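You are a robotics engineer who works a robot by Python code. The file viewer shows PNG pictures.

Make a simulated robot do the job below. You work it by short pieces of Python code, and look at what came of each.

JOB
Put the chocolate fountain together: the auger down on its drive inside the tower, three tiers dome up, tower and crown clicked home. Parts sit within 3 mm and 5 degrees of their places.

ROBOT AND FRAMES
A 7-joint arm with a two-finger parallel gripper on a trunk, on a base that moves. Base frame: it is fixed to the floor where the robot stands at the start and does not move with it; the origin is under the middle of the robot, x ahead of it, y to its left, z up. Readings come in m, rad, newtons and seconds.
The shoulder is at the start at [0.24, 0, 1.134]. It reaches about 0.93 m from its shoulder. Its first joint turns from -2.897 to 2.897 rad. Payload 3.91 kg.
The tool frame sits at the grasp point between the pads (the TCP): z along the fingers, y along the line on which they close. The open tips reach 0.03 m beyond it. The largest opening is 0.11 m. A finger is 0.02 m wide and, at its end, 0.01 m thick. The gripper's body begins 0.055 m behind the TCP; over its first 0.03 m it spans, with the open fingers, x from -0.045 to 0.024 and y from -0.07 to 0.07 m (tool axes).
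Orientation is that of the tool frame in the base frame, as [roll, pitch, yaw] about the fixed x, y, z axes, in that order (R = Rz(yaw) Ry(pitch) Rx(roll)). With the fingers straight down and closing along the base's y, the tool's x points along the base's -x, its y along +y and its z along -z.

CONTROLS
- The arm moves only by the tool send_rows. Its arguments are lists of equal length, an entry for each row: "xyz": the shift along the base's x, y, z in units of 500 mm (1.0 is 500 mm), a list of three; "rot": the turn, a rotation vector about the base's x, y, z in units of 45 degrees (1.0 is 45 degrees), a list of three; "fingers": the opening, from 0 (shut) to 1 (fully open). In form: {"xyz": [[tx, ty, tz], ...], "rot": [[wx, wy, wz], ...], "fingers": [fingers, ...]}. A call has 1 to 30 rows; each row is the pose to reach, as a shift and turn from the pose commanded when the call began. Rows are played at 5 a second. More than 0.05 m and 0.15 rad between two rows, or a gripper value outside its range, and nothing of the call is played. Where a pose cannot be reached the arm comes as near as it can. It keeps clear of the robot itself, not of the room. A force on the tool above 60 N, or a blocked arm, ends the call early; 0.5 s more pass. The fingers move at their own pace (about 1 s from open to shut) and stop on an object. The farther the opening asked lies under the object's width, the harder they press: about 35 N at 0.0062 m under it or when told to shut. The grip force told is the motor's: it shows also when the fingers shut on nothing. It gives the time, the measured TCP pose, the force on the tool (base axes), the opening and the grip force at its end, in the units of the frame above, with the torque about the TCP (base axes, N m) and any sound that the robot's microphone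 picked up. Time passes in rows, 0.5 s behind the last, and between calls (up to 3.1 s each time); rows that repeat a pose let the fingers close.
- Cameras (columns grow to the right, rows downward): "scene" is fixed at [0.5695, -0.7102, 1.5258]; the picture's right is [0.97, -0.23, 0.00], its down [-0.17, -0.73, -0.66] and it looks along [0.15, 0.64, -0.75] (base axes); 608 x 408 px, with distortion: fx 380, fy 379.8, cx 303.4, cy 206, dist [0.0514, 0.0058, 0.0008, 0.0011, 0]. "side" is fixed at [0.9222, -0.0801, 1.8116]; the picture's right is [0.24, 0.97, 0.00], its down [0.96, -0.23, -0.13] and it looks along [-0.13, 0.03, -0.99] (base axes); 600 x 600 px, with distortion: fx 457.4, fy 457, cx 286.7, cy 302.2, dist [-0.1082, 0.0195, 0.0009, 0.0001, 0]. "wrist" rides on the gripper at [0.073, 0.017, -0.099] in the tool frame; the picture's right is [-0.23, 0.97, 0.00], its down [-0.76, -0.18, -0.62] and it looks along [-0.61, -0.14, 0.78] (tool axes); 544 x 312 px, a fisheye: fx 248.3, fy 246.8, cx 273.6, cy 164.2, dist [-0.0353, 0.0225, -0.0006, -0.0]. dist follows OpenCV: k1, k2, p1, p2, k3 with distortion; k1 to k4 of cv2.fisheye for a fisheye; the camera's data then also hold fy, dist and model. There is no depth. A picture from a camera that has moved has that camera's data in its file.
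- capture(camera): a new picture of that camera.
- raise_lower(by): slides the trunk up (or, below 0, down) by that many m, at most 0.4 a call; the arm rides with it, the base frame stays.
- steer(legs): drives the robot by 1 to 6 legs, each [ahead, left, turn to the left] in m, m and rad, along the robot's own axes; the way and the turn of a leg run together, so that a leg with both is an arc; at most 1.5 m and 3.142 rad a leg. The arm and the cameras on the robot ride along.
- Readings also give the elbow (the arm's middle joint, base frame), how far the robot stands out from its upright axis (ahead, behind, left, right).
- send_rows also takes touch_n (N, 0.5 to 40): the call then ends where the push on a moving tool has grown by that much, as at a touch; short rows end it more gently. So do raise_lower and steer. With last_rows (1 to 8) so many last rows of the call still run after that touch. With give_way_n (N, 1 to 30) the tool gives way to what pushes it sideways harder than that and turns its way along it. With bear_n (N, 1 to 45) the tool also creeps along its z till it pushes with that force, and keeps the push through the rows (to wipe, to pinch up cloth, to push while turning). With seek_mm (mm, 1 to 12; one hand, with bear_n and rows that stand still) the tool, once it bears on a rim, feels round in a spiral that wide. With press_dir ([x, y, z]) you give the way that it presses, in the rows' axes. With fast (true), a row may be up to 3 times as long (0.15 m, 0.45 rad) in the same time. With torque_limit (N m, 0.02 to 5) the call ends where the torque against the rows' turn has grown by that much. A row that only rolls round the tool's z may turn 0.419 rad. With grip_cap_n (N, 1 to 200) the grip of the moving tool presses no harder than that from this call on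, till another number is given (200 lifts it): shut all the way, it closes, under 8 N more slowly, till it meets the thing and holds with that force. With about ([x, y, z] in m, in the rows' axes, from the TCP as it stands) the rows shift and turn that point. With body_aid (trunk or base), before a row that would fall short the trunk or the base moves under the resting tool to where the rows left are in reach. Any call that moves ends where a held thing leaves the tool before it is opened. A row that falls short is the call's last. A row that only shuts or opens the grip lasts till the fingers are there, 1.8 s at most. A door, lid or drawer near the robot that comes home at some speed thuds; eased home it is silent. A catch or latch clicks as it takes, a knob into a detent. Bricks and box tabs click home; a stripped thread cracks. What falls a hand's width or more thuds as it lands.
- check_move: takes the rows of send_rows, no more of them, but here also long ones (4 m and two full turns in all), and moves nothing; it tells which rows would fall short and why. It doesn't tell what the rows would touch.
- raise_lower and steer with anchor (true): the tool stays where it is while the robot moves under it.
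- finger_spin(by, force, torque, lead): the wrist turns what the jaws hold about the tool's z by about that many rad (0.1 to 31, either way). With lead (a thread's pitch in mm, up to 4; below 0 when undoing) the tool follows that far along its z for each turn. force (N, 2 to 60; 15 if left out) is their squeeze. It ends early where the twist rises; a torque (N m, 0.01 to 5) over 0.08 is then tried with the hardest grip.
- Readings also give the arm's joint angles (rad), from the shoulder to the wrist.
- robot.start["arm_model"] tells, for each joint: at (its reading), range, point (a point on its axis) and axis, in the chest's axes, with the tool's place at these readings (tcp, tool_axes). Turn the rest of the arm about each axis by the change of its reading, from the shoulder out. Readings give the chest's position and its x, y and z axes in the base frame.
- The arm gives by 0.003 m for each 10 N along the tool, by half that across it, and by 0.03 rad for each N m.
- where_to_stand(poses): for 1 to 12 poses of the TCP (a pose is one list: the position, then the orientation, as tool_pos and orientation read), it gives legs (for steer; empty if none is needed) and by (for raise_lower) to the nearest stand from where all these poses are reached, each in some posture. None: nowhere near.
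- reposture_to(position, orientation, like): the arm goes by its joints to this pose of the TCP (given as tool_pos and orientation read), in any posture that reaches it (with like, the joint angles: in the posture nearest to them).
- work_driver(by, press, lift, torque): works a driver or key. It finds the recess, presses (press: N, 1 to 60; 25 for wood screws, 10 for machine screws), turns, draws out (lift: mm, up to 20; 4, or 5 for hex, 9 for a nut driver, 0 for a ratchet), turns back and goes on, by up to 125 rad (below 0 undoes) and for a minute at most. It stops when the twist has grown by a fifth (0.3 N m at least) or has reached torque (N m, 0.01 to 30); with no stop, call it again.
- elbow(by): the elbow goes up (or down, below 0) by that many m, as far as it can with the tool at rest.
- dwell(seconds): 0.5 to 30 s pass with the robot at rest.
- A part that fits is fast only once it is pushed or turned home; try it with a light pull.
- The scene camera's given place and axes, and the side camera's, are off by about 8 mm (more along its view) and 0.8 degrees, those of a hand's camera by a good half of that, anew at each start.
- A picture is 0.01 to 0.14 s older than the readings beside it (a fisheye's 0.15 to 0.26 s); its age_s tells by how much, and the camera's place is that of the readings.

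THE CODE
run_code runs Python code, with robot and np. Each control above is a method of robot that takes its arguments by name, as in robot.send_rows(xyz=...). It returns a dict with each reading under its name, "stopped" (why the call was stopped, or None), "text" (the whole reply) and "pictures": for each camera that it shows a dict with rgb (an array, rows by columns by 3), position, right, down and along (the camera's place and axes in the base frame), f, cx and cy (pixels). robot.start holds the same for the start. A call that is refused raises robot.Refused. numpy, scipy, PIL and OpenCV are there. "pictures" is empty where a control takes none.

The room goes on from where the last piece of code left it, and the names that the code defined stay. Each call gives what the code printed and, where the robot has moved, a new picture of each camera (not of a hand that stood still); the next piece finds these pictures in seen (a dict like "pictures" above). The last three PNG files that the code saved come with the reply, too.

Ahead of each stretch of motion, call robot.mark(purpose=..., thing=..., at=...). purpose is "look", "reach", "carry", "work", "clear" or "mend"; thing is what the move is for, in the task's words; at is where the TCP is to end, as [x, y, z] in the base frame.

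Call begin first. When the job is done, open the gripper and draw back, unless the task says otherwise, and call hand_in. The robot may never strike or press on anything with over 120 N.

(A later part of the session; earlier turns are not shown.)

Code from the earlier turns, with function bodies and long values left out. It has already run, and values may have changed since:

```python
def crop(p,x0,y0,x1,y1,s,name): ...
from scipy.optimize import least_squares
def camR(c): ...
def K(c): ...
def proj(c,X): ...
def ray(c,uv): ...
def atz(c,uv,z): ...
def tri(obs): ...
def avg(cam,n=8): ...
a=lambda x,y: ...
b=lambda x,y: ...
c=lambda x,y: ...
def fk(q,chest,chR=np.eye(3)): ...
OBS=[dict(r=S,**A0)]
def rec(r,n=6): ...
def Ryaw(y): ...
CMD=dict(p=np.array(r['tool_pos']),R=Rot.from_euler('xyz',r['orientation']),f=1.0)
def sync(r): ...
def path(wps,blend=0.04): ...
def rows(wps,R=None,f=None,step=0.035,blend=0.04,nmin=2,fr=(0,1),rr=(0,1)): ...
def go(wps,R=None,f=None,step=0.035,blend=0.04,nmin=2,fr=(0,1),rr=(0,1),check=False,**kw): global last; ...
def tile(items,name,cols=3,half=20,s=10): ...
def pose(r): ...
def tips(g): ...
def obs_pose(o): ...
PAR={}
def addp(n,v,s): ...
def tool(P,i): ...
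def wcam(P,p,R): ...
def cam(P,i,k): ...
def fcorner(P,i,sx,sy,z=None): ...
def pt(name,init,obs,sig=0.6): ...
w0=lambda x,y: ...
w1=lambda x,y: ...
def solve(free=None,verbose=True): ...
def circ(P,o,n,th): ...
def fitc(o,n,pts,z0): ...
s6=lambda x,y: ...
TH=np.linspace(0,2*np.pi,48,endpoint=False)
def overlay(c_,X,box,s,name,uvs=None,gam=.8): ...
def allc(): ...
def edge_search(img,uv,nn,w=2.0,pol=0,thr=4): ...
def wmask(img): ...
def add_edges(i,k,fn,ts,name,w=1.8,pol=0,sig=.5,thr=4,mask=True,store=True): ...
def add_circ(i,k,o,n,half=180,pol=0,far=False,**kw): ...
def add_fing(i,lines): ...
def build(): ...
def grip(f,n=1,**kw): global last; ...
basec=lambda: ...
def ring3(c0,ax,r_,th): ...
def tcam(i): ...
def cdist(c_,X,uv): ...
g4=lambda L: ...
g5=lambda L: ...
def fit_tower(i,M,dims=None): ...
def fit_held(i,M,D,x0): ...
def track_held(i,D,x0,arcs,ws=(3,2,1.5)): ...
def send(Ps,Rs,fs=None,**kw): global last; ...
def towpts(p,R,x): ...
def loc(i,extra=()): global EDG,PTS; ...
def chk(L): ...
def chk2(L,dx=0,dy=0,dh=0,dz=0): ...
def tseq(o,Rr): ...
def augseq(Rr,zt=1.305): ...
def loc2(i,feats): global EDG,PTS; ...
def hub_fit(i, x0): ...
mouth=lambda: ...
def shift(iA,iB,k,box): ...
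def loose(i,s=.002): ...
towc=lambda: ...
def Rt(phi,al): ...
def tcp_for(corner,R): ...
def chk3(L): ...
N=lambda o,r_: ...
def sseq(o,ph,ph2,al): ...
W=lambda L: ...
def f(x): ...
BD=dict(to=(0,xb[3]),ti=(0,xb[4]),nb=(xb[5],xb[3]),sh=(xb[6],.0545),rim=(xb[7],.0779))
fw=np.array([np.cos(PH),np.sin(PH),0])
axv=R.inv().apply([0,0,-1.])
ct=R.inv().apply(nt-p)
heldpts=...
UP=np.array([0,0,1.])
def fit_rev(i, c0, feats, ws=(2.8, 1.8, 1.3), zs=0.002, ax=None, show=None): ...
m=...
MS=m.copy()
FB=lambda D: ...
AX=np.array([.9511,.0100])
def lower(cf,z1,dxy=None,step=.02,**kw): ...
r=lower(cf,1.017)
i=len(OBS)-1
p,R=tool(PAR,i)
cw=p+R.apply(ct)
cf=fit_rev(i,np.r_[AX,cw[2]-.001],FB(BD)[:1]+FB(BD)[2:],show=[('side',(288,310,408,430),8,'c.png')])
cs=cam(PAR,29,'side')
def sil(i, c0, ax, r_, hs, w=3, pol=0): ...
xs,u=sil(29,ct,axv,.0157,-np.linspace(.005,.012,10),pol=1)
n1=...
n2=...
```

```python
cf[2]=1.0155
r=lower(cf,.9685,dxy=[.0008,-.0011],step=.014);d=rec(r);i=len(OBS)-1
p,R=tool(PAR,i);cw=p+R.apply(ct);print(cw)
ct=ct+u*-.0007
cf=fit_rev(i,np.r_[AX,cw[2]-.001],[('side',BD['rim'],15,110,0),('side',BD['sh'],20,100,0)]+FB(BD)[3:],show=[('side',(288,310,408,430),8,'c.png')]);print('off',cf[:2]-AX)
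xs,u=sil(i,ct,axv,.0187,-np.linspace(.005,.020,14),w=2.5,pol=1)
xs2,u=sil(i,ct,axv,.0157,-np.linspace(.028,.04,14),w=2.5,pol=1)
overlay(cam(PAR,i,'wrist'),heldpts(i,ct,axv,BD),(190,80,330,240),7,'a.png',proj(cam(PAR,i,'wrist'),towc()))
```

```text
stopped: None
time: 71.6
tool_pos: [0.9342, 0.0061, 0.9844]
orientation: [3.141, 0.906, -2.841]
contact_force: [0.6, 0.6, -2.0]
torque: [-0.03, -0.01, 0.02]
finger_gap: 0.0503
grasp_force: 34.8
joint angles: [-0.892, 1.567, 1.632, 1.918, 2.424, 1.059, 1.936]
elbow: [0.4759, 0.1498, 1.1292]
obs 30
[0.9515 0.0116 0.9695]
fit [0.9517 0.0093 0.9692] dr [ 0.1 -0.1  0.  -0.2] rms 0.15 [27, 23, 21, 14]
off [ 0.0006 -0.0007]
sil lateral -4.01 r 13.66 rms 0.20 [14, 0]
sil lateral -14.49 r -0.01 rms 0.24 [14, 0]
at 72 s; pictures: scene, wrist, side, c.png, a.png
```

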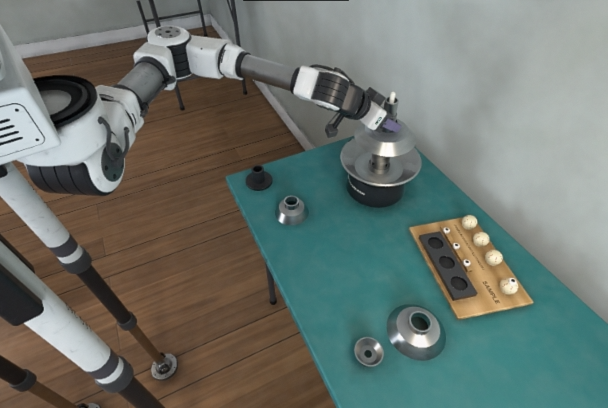

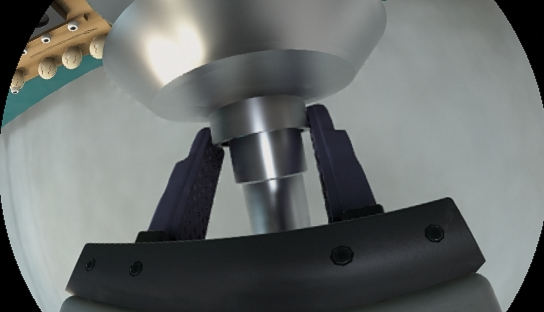

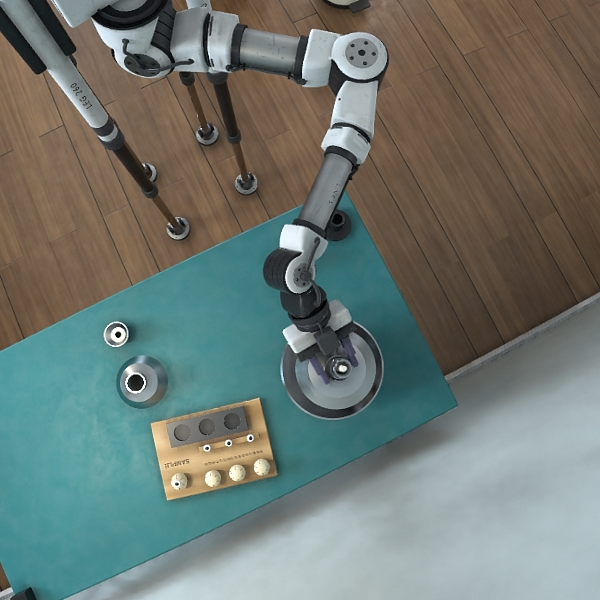

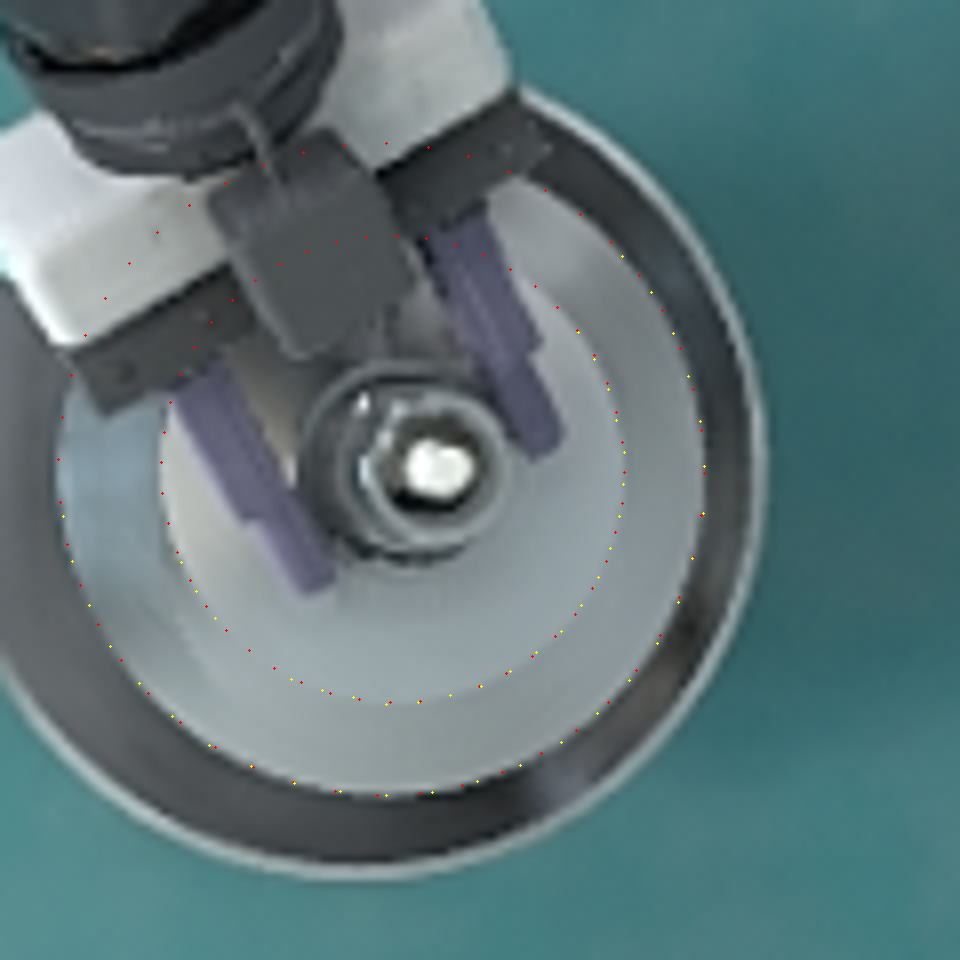

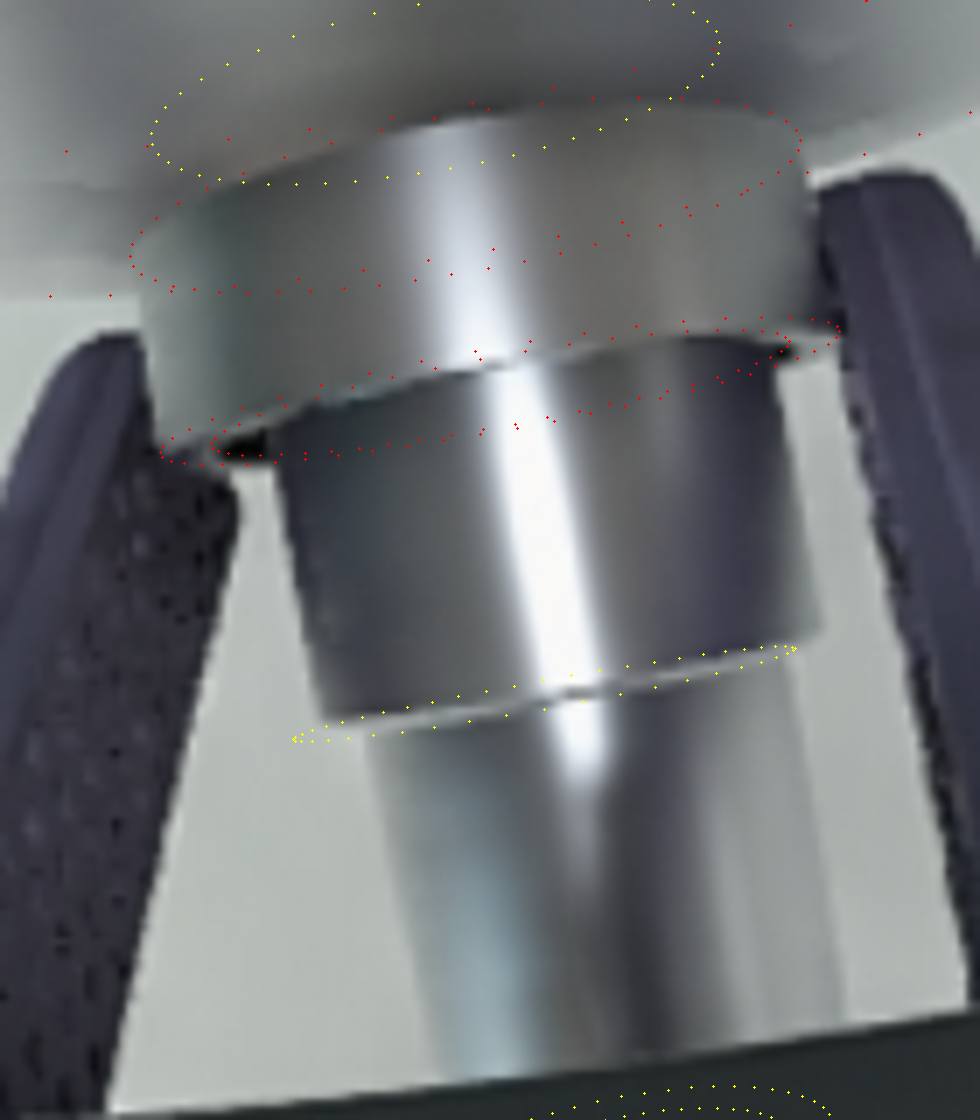

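```python
ct=ct+u*.00035
xs,u=sil(i,ct,axv,.0187,-np.linspace(.005,.020,14),w=5,pol=1)
uw=R.apply(u)[:2];vw=np.array([uw[1],-uw[0]])
dxy=uw*xs[0]*.85-vw*((cf[:2]-AX)@vw)*.7;print(dxy)
r=send([CMD['p']+np.r_[dxy,-.001]]*3,[CMD['R']]*3);d=rec(r);i=len(OBS)-1
p,R=tool(PAR,i);cw=p+R.apply(ct);print(cw)
FB2=[('side',BD['rim'],15,110,0),('side',BD['sh'],20,100,0)]+FB(BD)[3:]
cf=fit_rev(i,np.r_[AX,cw[2]-.001],FB2);print('off',cf[:2]-AX)
xs,u=sil(i,ct,axv,.0187,-np.linspace(.005,.020,14),w=5,pol=1)
```

```text
sil lateral 1.08 r 19.05 rms 0.18 [14, 14]
[-0.0005  0.0009]
stopped: None
time: 72.3
tool_pos: [0.9343, 0.0061, 0.984]
orientation: [3.141, 0.906, -2.843]
contact_force: [0.1, 0.2, -0.7]
mean force: [0.03, -0.17, -1.04]
torque: [0.0, 0.04, -0.04]
finger_gap: 0.0503
grasp_force: 33.9
joint angles: [-0.892, 1.567, 1.632, 1.916, 2.424, 1.059, 1.936]
elbow: [0.4759, 0.1498, 1.1292]
obs 31
[0.9516 0.0112 0.9691]
fit [0.9511 0.01   0.9683] dr [ 0.3 -0.1 -0.1 -0.4] rms 0.19 [27, 23, 20, 15]
off [-0.  0.]
sil lateral -0.26 r 19.00 rms 0.23 [14, 14]
at 72 s; pictures: scene, wrist, side
```

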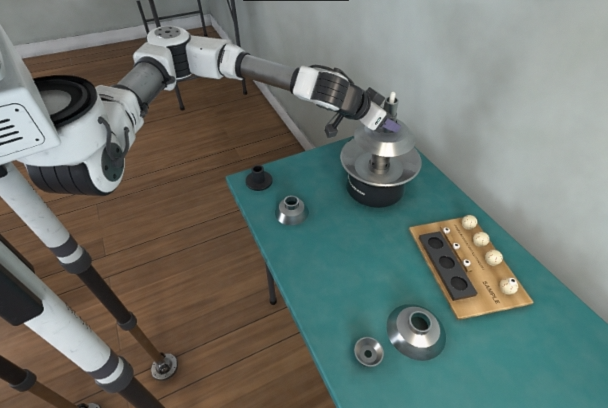

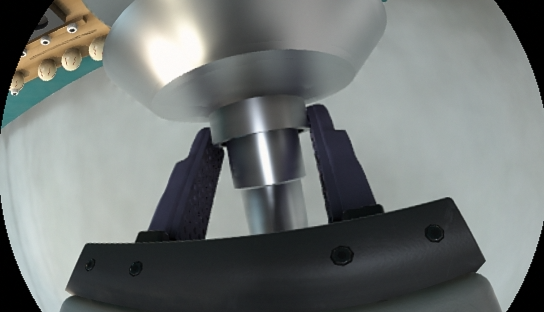

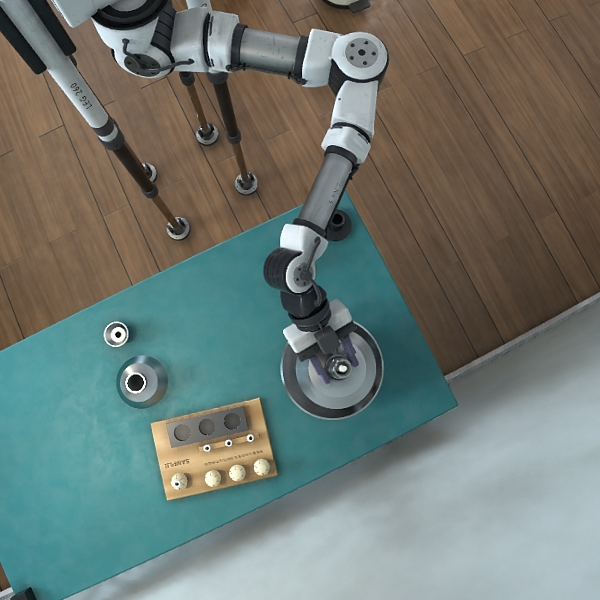

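```python
p0=CMD['p'].copy()
zs=[-.003,-.006,-.009,-.013,-.018,-.023,-.028,-.033,-.038,-.043,-.047,-.05,-.053,-.056,-.056]
r=send([p0+[0,-.0001,z] for z in zs],[CMD['R']]*len(zs),touch_n=3);d=rec(r);i=len(OBS)-1
p,R=tool(PAR,i);cw=p+R.apply(ct);print(cw)
cf=fit_rev(i,np.r_[AX,cw[2]-.001],FB2);print('off',cf[:2]-AX)
overlay(cam(PAR,i,'wrist'),heldpts(i,ct,axv,BD),(190,80,330,240),7,'a.png',proj(cam(PAR,i,'wrist'),towc()))
```

```text
stopped: stopped in row 9: the force on the tool changed by as much as was asked; the commanded pose now lies on the row's line, as far along as the tool got
time: 74.5
tool_pos: [0.9358, 0.0054, 0.9576]
orientation: [3.141, 0.906, -2.843]
contact_force: [-0.3, -0.4, -1.0]
torque: [-0.02, 0.05, -0.01]
finger_gap: 0.0503
grasp_force: 35.0
joint angles: [-0.888, 1.531, 1.674, 1.908, 2.482, 1.038, 1.913]
elbow: [0.4735, 0.1463, 1.1179]
heard: pop
stopped in row 9: the force on the tool changed by as much as was asked; the commanded pose now lies on the row's line, as far along as the tool got
obs 32
[0.9532 0.0116 0.9434]
fit [0.9513 0.01   0.9429] dr [ 0.1 -0.1 -0.  -0.2] rms 0.13 [27, 25, 25, 15]
off [ 0.0002 -0.    ]
at 75 s; pictures: scene, wrist, side, a.png
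```

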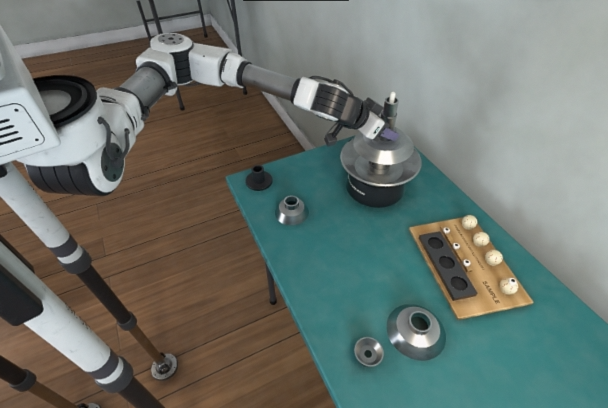

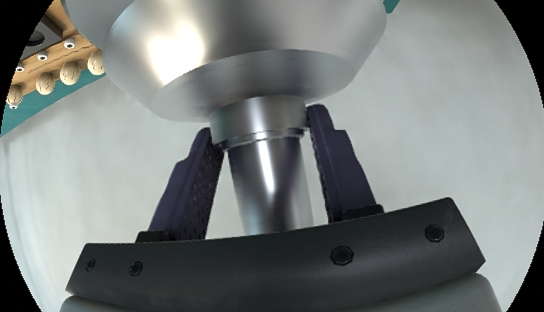

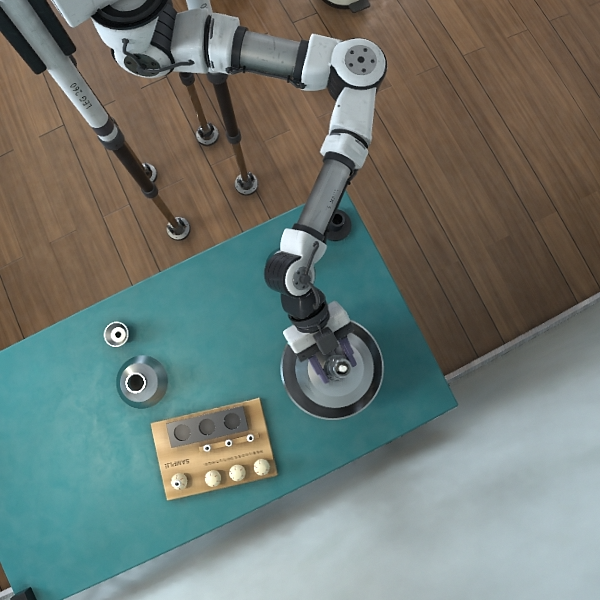

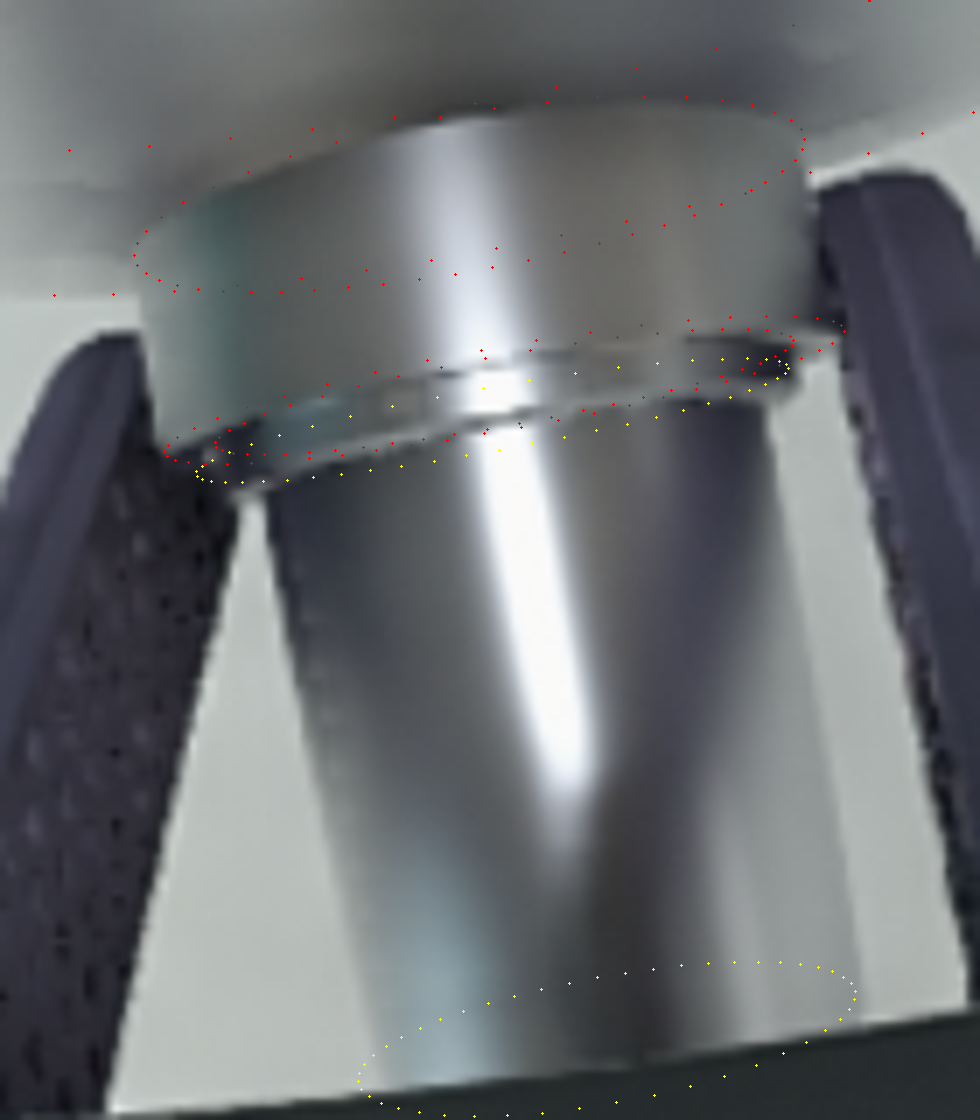

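```python
print('tower shift',shift(27,32,'scene',(384,90,402,108)))
p0=CMD['p'].copy()
zs=[-.003,-.007,-.011,-.015,-.019,-.022,-.025,-.028,-.030,-.030]
r=send([p0+[0,0,z] for z in zs],[CMD['R']]*len(zs),touch_n=4);d=rec(r);i=len(OBS)-1
p,R=tool(PAR,i);cw=p+R.apply(ct);print(cw)
cf=fit_rev(i,np.r_[AX,cw[2]-.001],FB2);print('off',cf[:2]-AX)
overlay(cam(PAR,i,'wrist'),heldpts(i,ct,axv,BD),(190,80,330,240),7,'a.png',proj(cam(PAR,i,'wrist'),towc()))
```

```text
tower shift (0.984, array([ 0.13, -0.03]))
stopped: stopped in row 1: the force on the tool changed by as much as was asked; the commanded pose now lies on the row's line, as far along as the tool got
time: 75.2
tool_pos: [0.9357, 0.0055, 0.9576]
orientation: [3.141, 0.906, -2.843]
contact_force: [0.3, -0.3, -1.1]
torque: [-0.02, 0.04, 0.03]
finger_gap: 0.0503
grasp_force: 35.1
joint angles: [-0.89, 1.531, 1.674, 1.908, 2.484, 1.038, 1.913]
elbow: [0.4749, 0.1496, 1.1187]
stopped in row 1: the force on the tool changed by as much as was asked; the commanded pose now lies on the row's line, as far along as the tool got
obs 33
[0.9531 0.0117 0.9434]
fit [0.9514 0.0102 0.9424] dr [ 0.2 -0.1 -0.  -0.2] rms 0.12 [27, 25, 25, 15]
off [0.0003 0.0002]
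at 75 s; pictures: scene, wrist, side, a.png
```

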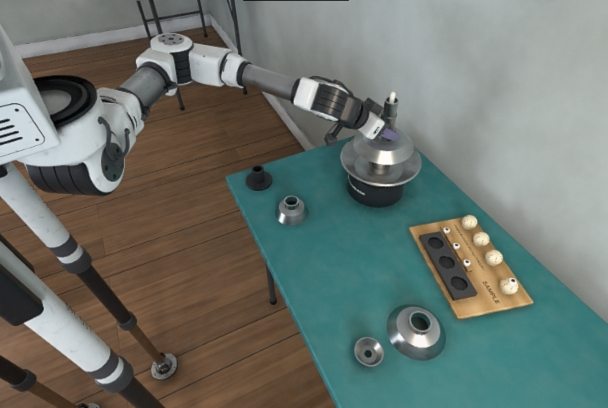

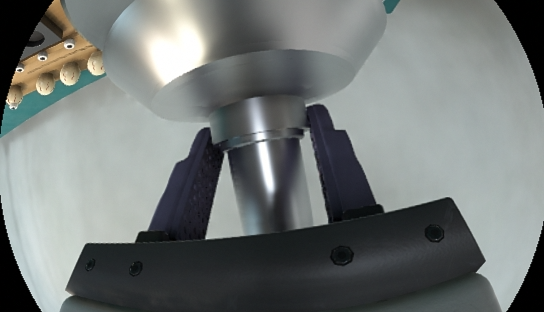

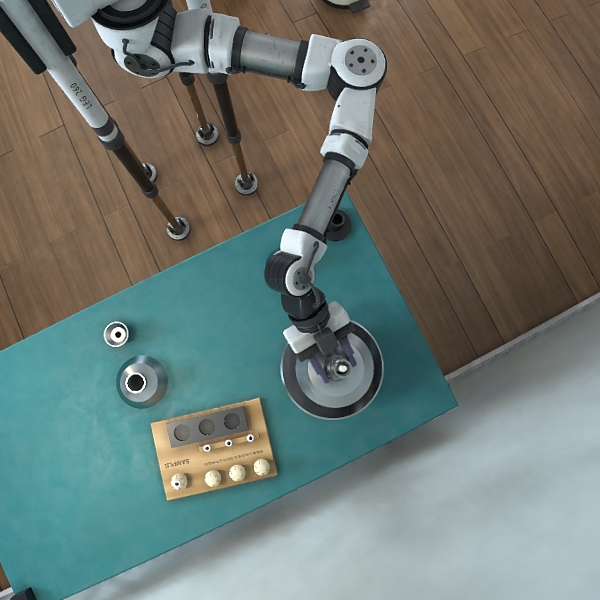

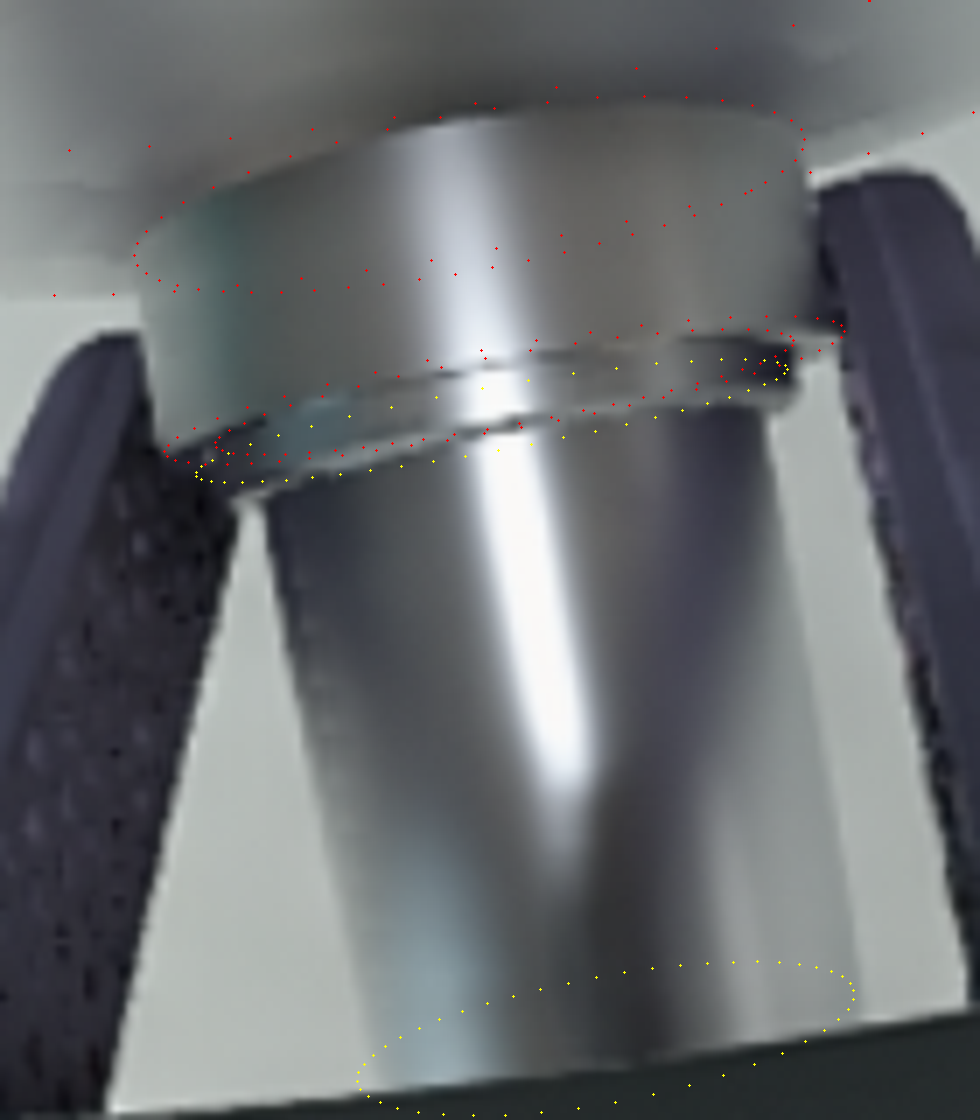

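```python
p0=CMD['p'].copy()
r=send([p0+[0,0,z] for z in(-.0015,-.003,-.003,-.003,-.003)],[CMD['R']]*5);d=rec(r);i=len(OBS)-1
p,R=tool(PAR,i);cw=p+R.apply(ct);print(cw)
cf=fit_rev(i,np.r_[AX,cw[2]-.001],FB2);print('off',cf[:2]-AX)
print('tower shift',shift(27,i,'scene',(384,90,402,108)),'tier in hand',shift(32,i,'wrist',(130,30,350,110)))
overlay(cam(PAR,i,'wrist'),heldpts(i,ct,axv,BD),(190,80,330,240),7,'a.png',proj(cam(PAR,i,'wrist'),towc()))
crop(OBS[i]['scene'],300,80,440,210,7,'b.png')
```

```text
stopped: None
time: 76.2
tool_pos: [0.9371, 0.0073, 0.9537]
orientation: [3.141, 0.906, -2.843]
contact_force: [0.0, 0.2, -1.2]
mean force: [-0.4, -0.15, -0.95]
torque: [0.0, 0.01, 0.03]
finger_gap: 0.0503
grasp_force: 34.5
joint angles: [-0.888, 1.525, 1.681, 1.906, 2.491, 1.037, 1.911]
elbow: [0.478, 0.1473, 1.1164]
obs 34
[0.9529 0.0119 0.9393]
fit [0.9514 0.0101 0.9387] dr [ 0.2 -0.1 -0.  -0.2] rms 0.13 [27, 25, 25, 16]
off [0.0003 0.0001]
tower shift (0.983, array([ 0.15, -0.07])) tier in hand (1.0, array([0.04, 0.01]))
at 76 s; pictures: scene, wrist, side, a.png, b.png
```

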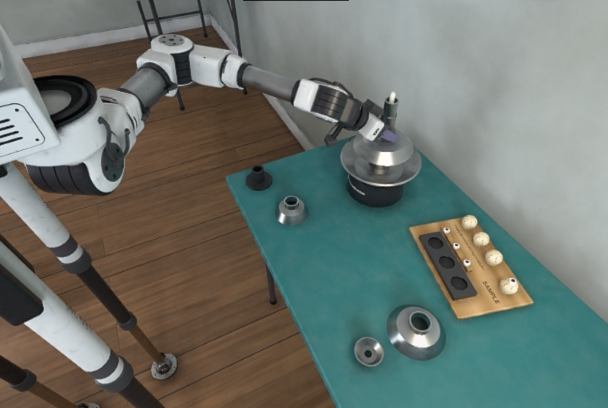

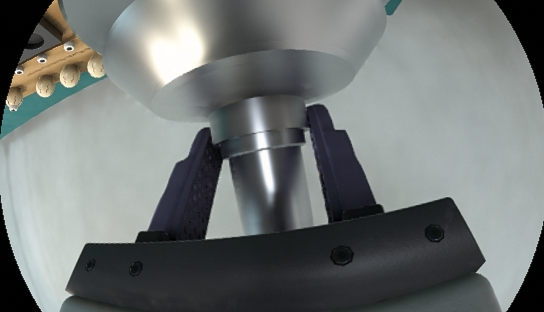

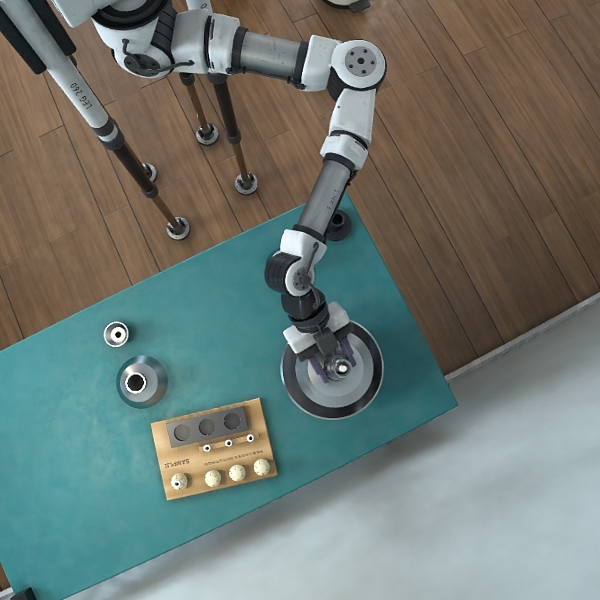

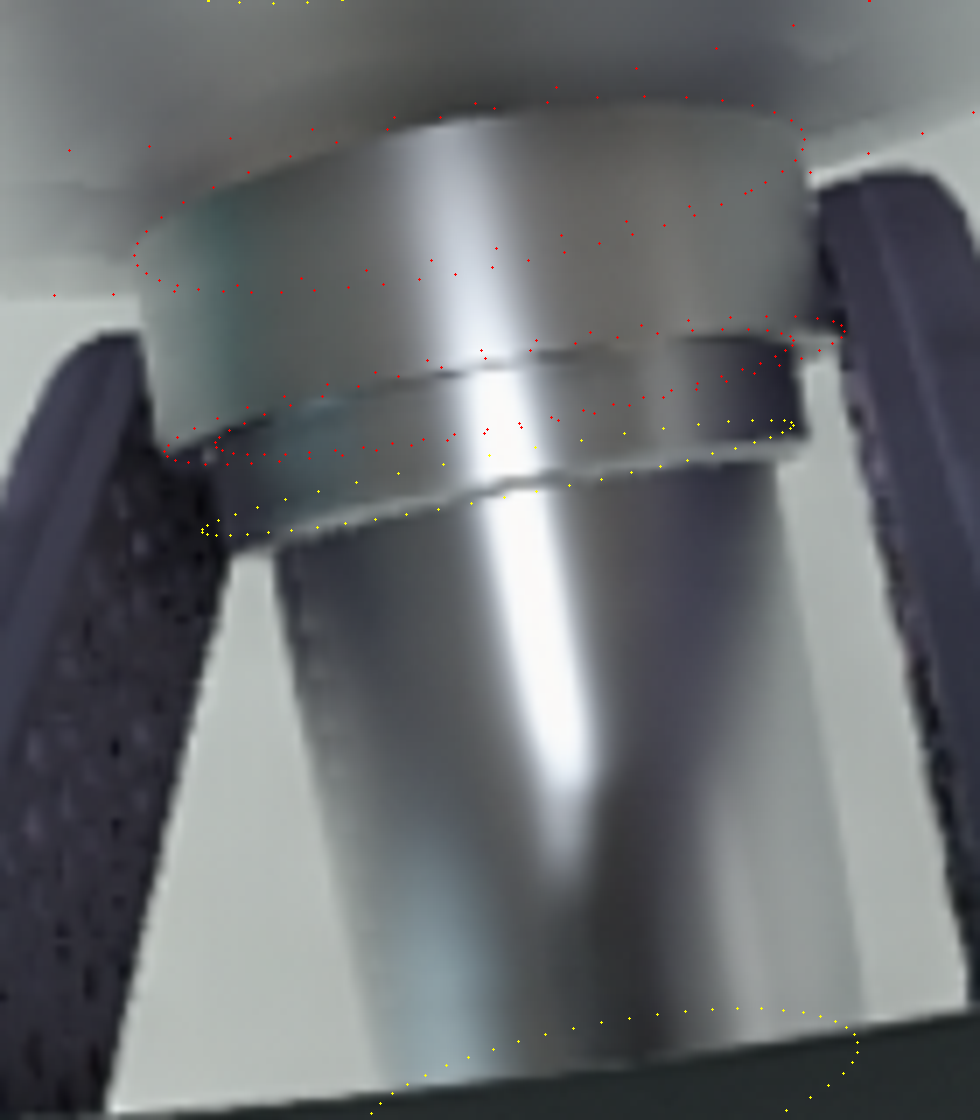

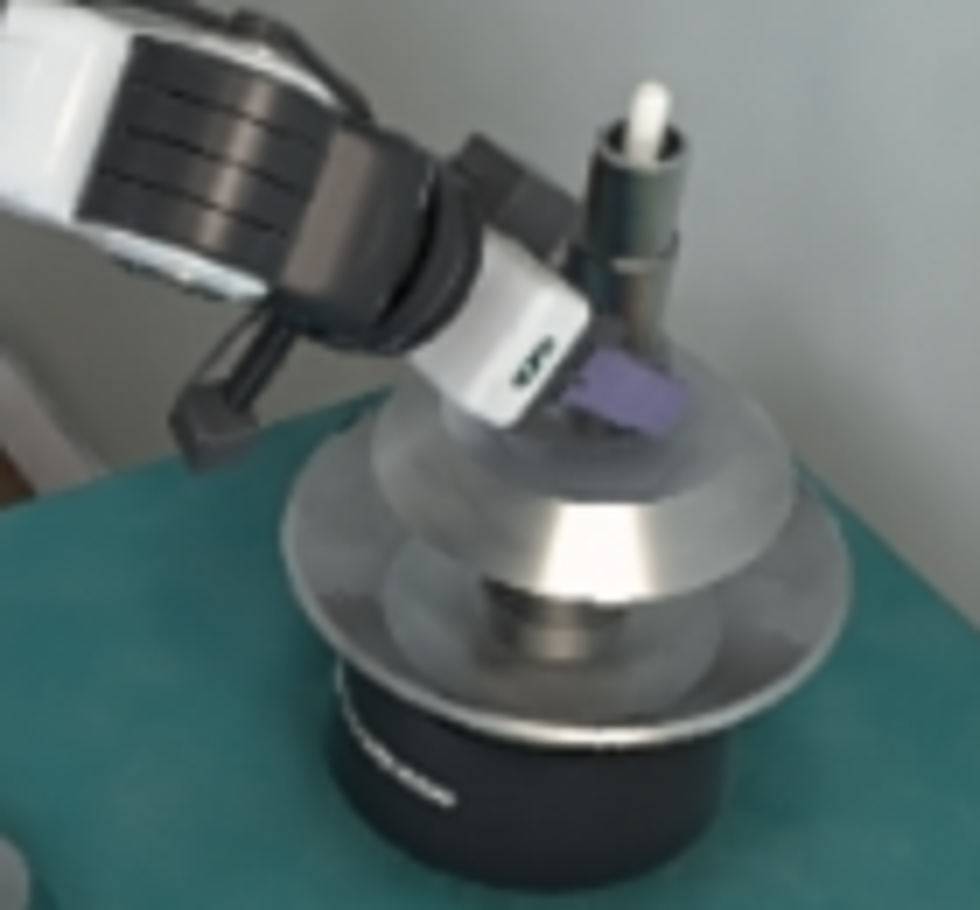

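```python
p0=CMD['p'].copy()
zs=(-.004,-.009,-.013,-.017,-.0195,-.0215,-.0215,-.0215)
r=send([p0+[-.0002,0,z] for z in zs],[CMD['R']]*len(zs));d=rec(r);i=len(OBS)-1
p,R=tool(PAR,i);cw=p+R.apply(ct);print(cw)
cf=fit_rev(i,np.r_[AX,cw[2]-.001],FB2);print('off',cf[:2]-AX)
print('tower shift',shift(27,i,'scene',(384,90,402,108)),'tier in hand',shift(32,i,'wrist',(130,30,350,110)))
```

```text
stopped: None
time: 77.9
tool_pos: [0.9365, 0.0055, 0.9328]
orientation: [3.141, 0.906, -2.843]
contact_force: [-0.2, 0.2, -1.9]
mean force: [0.34, 0.03, -0.93]
torque: [-0.01, 0.03, 0.01]
finger_gap: 0.0503
grasp_force: 35.2
joint angles: [-0.887, 1.496, 1.71, 1.899, 2.538, 1.023, 1.894]
elbow: [0.4751, 0.1469, 1.1033]
obs 35
[0.9532 0.0103 0.9186]
fit [0.951  0.0097 0.9183] dr [ 0.3 -0.   0.1 -0.2] rms 0.13 [27, 25, 25, 15]
off [-0.0001 -0.0003]
tower shift (0.983, array([ 0.13, -0.02])) tier in hand (0.997, array([ 0.16, -0.05]))
at 78 s; pictures: scene, wrist, side
```

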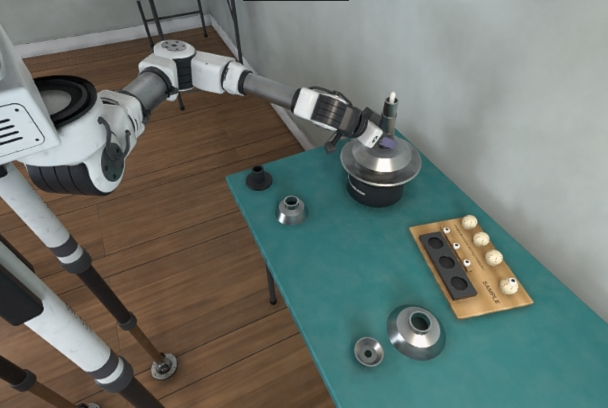

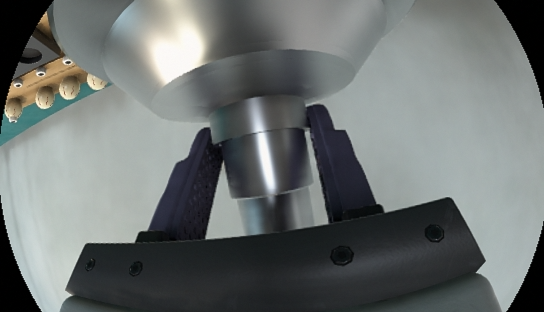

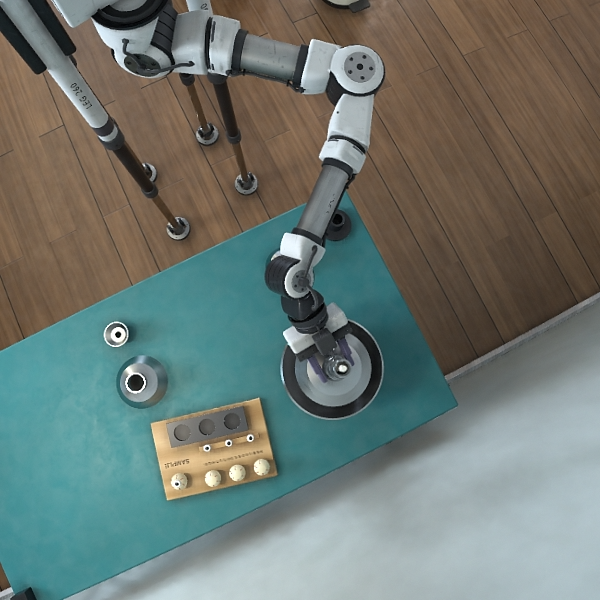

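```python
p0=CMD['p'].copy()
zs=(-.0015,-.003,-.0045,-.0045,-.0045)
r=send([p0+[0,0,z] for z in zs],[CMD['R']]*len(zs));d=rec(r);i=len(OBS)-1
p,R=tool(PAR,i);cw=p+R.apply(ct);print(cw)
cf=fit_rev(i,np.r_[AX,cw[2]-.001],FB2);print('off',cf[:2]-AX)
print('tower shift',shift(27,i,'scene',(384,90,402,108)),'tier in hand',shift(32,i,'wrist',(130,30,350,110)))
```

```text
stopped: None
time: 79.0
tool_pos: [0.935, 0.0045, 0.9308]
orientation: [-3.139, 0.913, -2.845]
contact_force: [1.6, 0.6, 3.8]
mean force: [2.36, -0.01, 4.38]
torque: [-0.05, -0.02, -0.03]
finger_gap: 0.0503
grasp_force: 34.6
joint angles: [-0.888, 1.491, 1.716, 1.899, 2.55, 1.019, 1.888]
elbow: [0.4748, 0.1487, 1.0998]
heard: snap
obs 36
[0.9523 0.0102 0.9171]
fit [0.9509 0.0098 0.9162] dr [ 0.3  0.   0.1 -0.2] rms 0.12 [27, 25, 25, 15]
off [-0.0002 -0.0002]
tower shift (0.986, array([ 0.14, -0.04])) tier in hand (0.996, array([0.07, 0.16]))
at 79 s; pictures: scene, wrist, side
```

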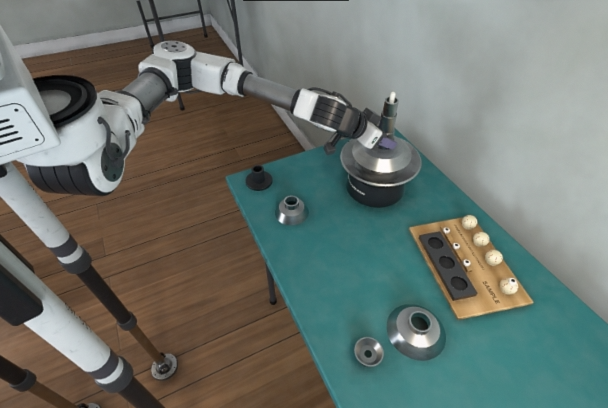

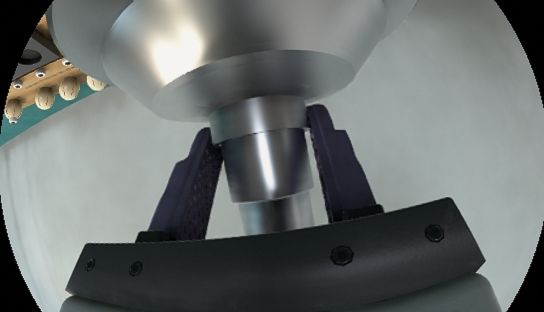

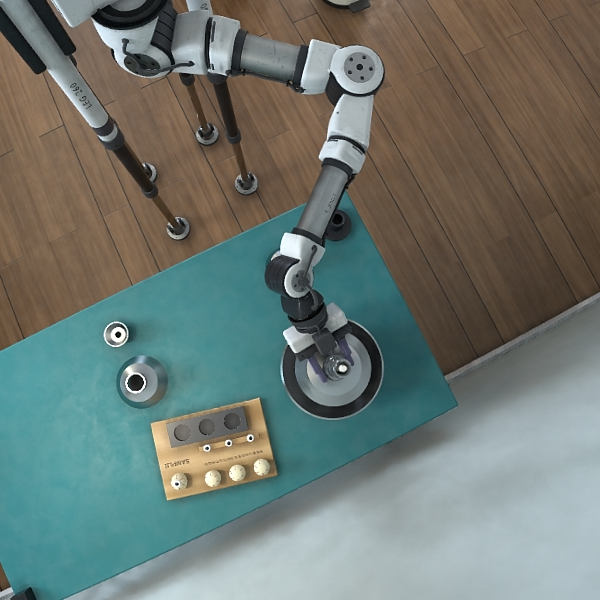

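```python
p0=CMD['p']+[0,0,.002];R0=CMD['R']
back=p0+R0.apply([0,0,-.085])
robot.mark(purpose='clear',thing='large tier',at=back.tolist())
r=send([p0,p0],[R0]*2,[.3,.64]);assert r['finger_gap']>.064
mx,my=PAR['mid'];PHm=-.25;ALm=.82;Rm=Rt(PHm,ALm);fwm=np.array([np.cos(PHm),np.sin(PHm),0])
pg=tcp_for([mx,my,.7725],Rm);pre=pg-fwm*.022+[0,0,.032]
robot.mark(purpose='reach',thing='middle tier',at=pg.tolist())
wp=[back,[pre[0]-.01,pre[1]+.03,.93],pre]
t=go(wp,R=Rm,f=.62,rr=(.15,.92),blend=[.025,.06],check=True)
if 'every row' in t['text']:
    r=go(wp,R=Rm,f=.62,rr=(.15,.92),blend=[.025,.06]);d=rec(r);i=len(OBS)-1
    MD=dict(to=(0,.0228),ti=(0,.019),nb=(.015,.0228),sh=(.0226,.0444),rim=(.0462,.0619))
    p,R=tool(PAR,i);axv=R.inv().apply(-UP);ct=R.inv().apply(np.array([mx,my,.785])-p)
    overlay(cam(PAR,i,'wrist'),heldpts(i,ct,axv,MD),(100,0,440,240),4,'a.png')
```

```text
stopped: None
time: 79.9
tool_pos: [0.9358, 0.0069, 0.9299]
orientation: [3.135, 0.902, -2.849]
contact_force: [-0.4, 0.1, -0.8]
torque: [0.01, 0.01, -0.03]
finger_gap: 0.0698
grasp_force: 0.1
joint angles: [-0.885, 1.494, 1.717, 1.895, 2.541, 1.023, 1.894]
elbow: [0.4777, 0.1442, 1.1032]
every row is in reach
stopped: None
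time: 84.2
tool_pos: [0.8477, -0.4099, 0.8293]
orientation: [3.133, 0.821, 2.886]
contact_force: [0.4, 0.8, 0.7]
torque: [0.0, 0.0, -0.01]
finger_gap: 0.067
grasp_force: 0.0
joint angles: [-0.197, 1.34, 1.871, 2.002, 2.74, 1.225, 1.674]
elbow: [0.6422, -0.0243, 1.0411]
joints allow a turn about the tool's z of: [2.269, -4.887]
trunk travel left (down, up): [-0.65, 0.033]
robot x, y, heading: [0.1108, -0.2701, 0.372]
stands out: [0.687, 0.34, 0.34, 0.451]
chest position: [0.2394, -0.2205, 1.1339]
chest axes: [[0.9321, 0.3623, 0.0], [-0.3623, 0.9321, 0.0], [0.0, 0.0, 1.0]]
obs 37
at 84 s; pictures: scene, wrist, side, a.png
```

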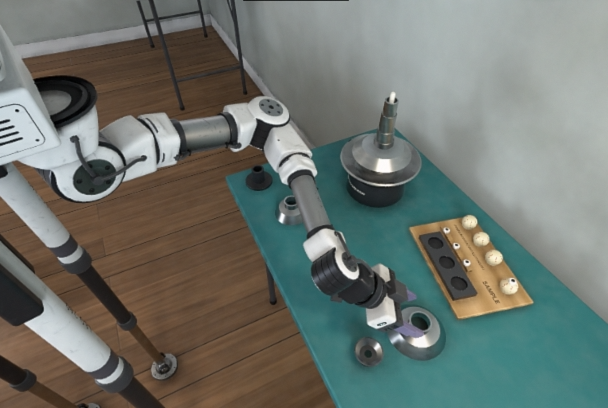

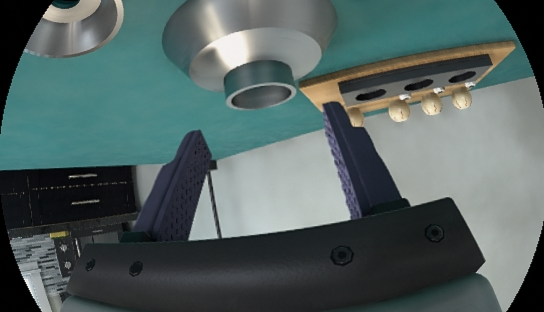

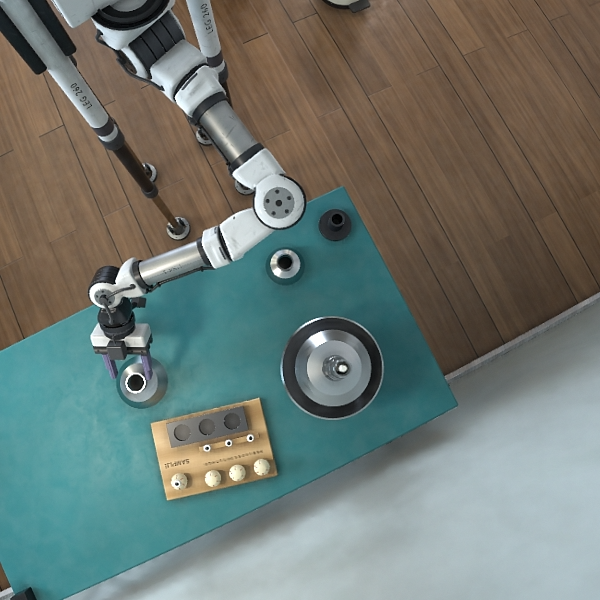

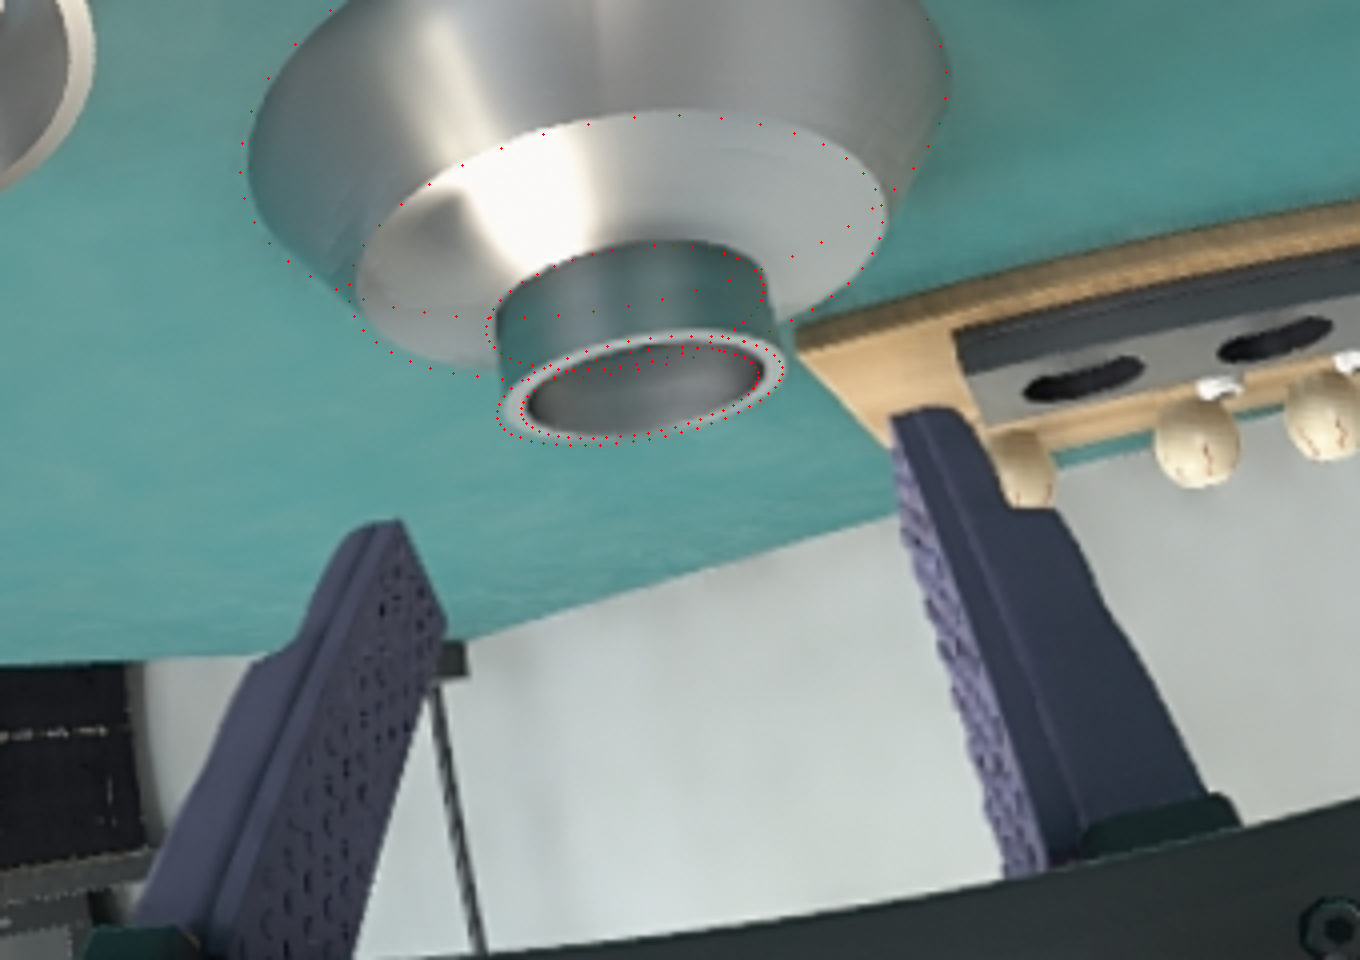

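```python
def FW(D,ph):
    a0=np.degrees(ph)+180
    return [('wrist',D['to'],0,180,-1),('wrist',D['ti'],0,180,1),('wrist',D['nb'],a0,60,0),('wrist',D['sh'],a0,100,0),('wrist',D['rim'],a0+75,18,0),('wrist',D['rim'],a0-85,18,0)]
nt=fit_rev(i,np.array([mx,my+.001,.7845]),FW(MD,PHm),zs=.01,show=[('wrist',(150,0,350,120),6,'a.png')])
CMD['p']=p.copy();CMD['R']=R
pg=tcp_for(nt+[0,0,-.0125]+fwm*.001,Rm)
assert np.linalg.norm(nt-[mx,my,.785])<.004
robot.mark(purpose='reach',thing='middle tier',at=pg.tolist())
r=send([p+(pg-p)*u for u in(.25,.6,.88,1)],[Rm]*4,[.6,.57,.55,.53])
assert abs(r['contact_force'][2])<2.5
r=send([pg],[Rm],[0.]);d=rec(r);i=len(OBS)-1;I_MG=i
p,R=tool(PAR,i);axv=R.inv().apply(-UP)
nt=fit_rev(i,nt,FW(MD,PHm)[2:],zs=.01,show=[('wrist',(120,0,400,160),5,'b.png')]);ct=R.inv().apply(nt-p);print(ct,axv)
```

```text
fit [ 0.8837 -0.419   0.7845] dr [-0.3  0.1 -0.2 -0.3 -0.4 -0.2] rms 0.23 [42, 45, 15, 25, 12, 12]
stopped: None
time: 85.8
tool_pos: [0.872, -0.4157, 0.8021]
orientation: [-3.137, 0.819, 2.897]
contact_force: [0.4, -0.4, -0.2]
torque: [-0.01, 0.03, 0.0]
finger_gap: 0.0568
grasp_force: 0.1
joint angles: [-0.164, 1.307, 1.892, 1.888, 2.766, 1.147, 1.676]
elbow: [0.646, -0.0376, 1.028]
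stopped: None
time: 86.9
tool_pos: [0.8705, -0.4169, 0.8018]
orientation: [-3.134, 0.82, 2.9]
contact_force: [-0.4, 0.2, 0.4]
mean force: [0.16, 0.01, -0.04]
torque: [0.05, 0.02, 0.01]
finger_gap: 0.0442
grasp_force: 35.1
joint angles: [-0.164, 1.306, 1.892, 1.888, 2.766, 1.147, 1.676]
elbow: [0.646, -0.0376, 1.028]
obs 38
fit [ 0.8847 -0.4204  0.7853] dr [-0.2 -0.1  0.1  0.4] rms 0.28 [14, 23, 11, 12]
[ 0.0026 -0.      0.0225] [0.7317 0.0047 0.6816]
at 87 s; pictures: scene, wrist, side, a.png, b.png
```

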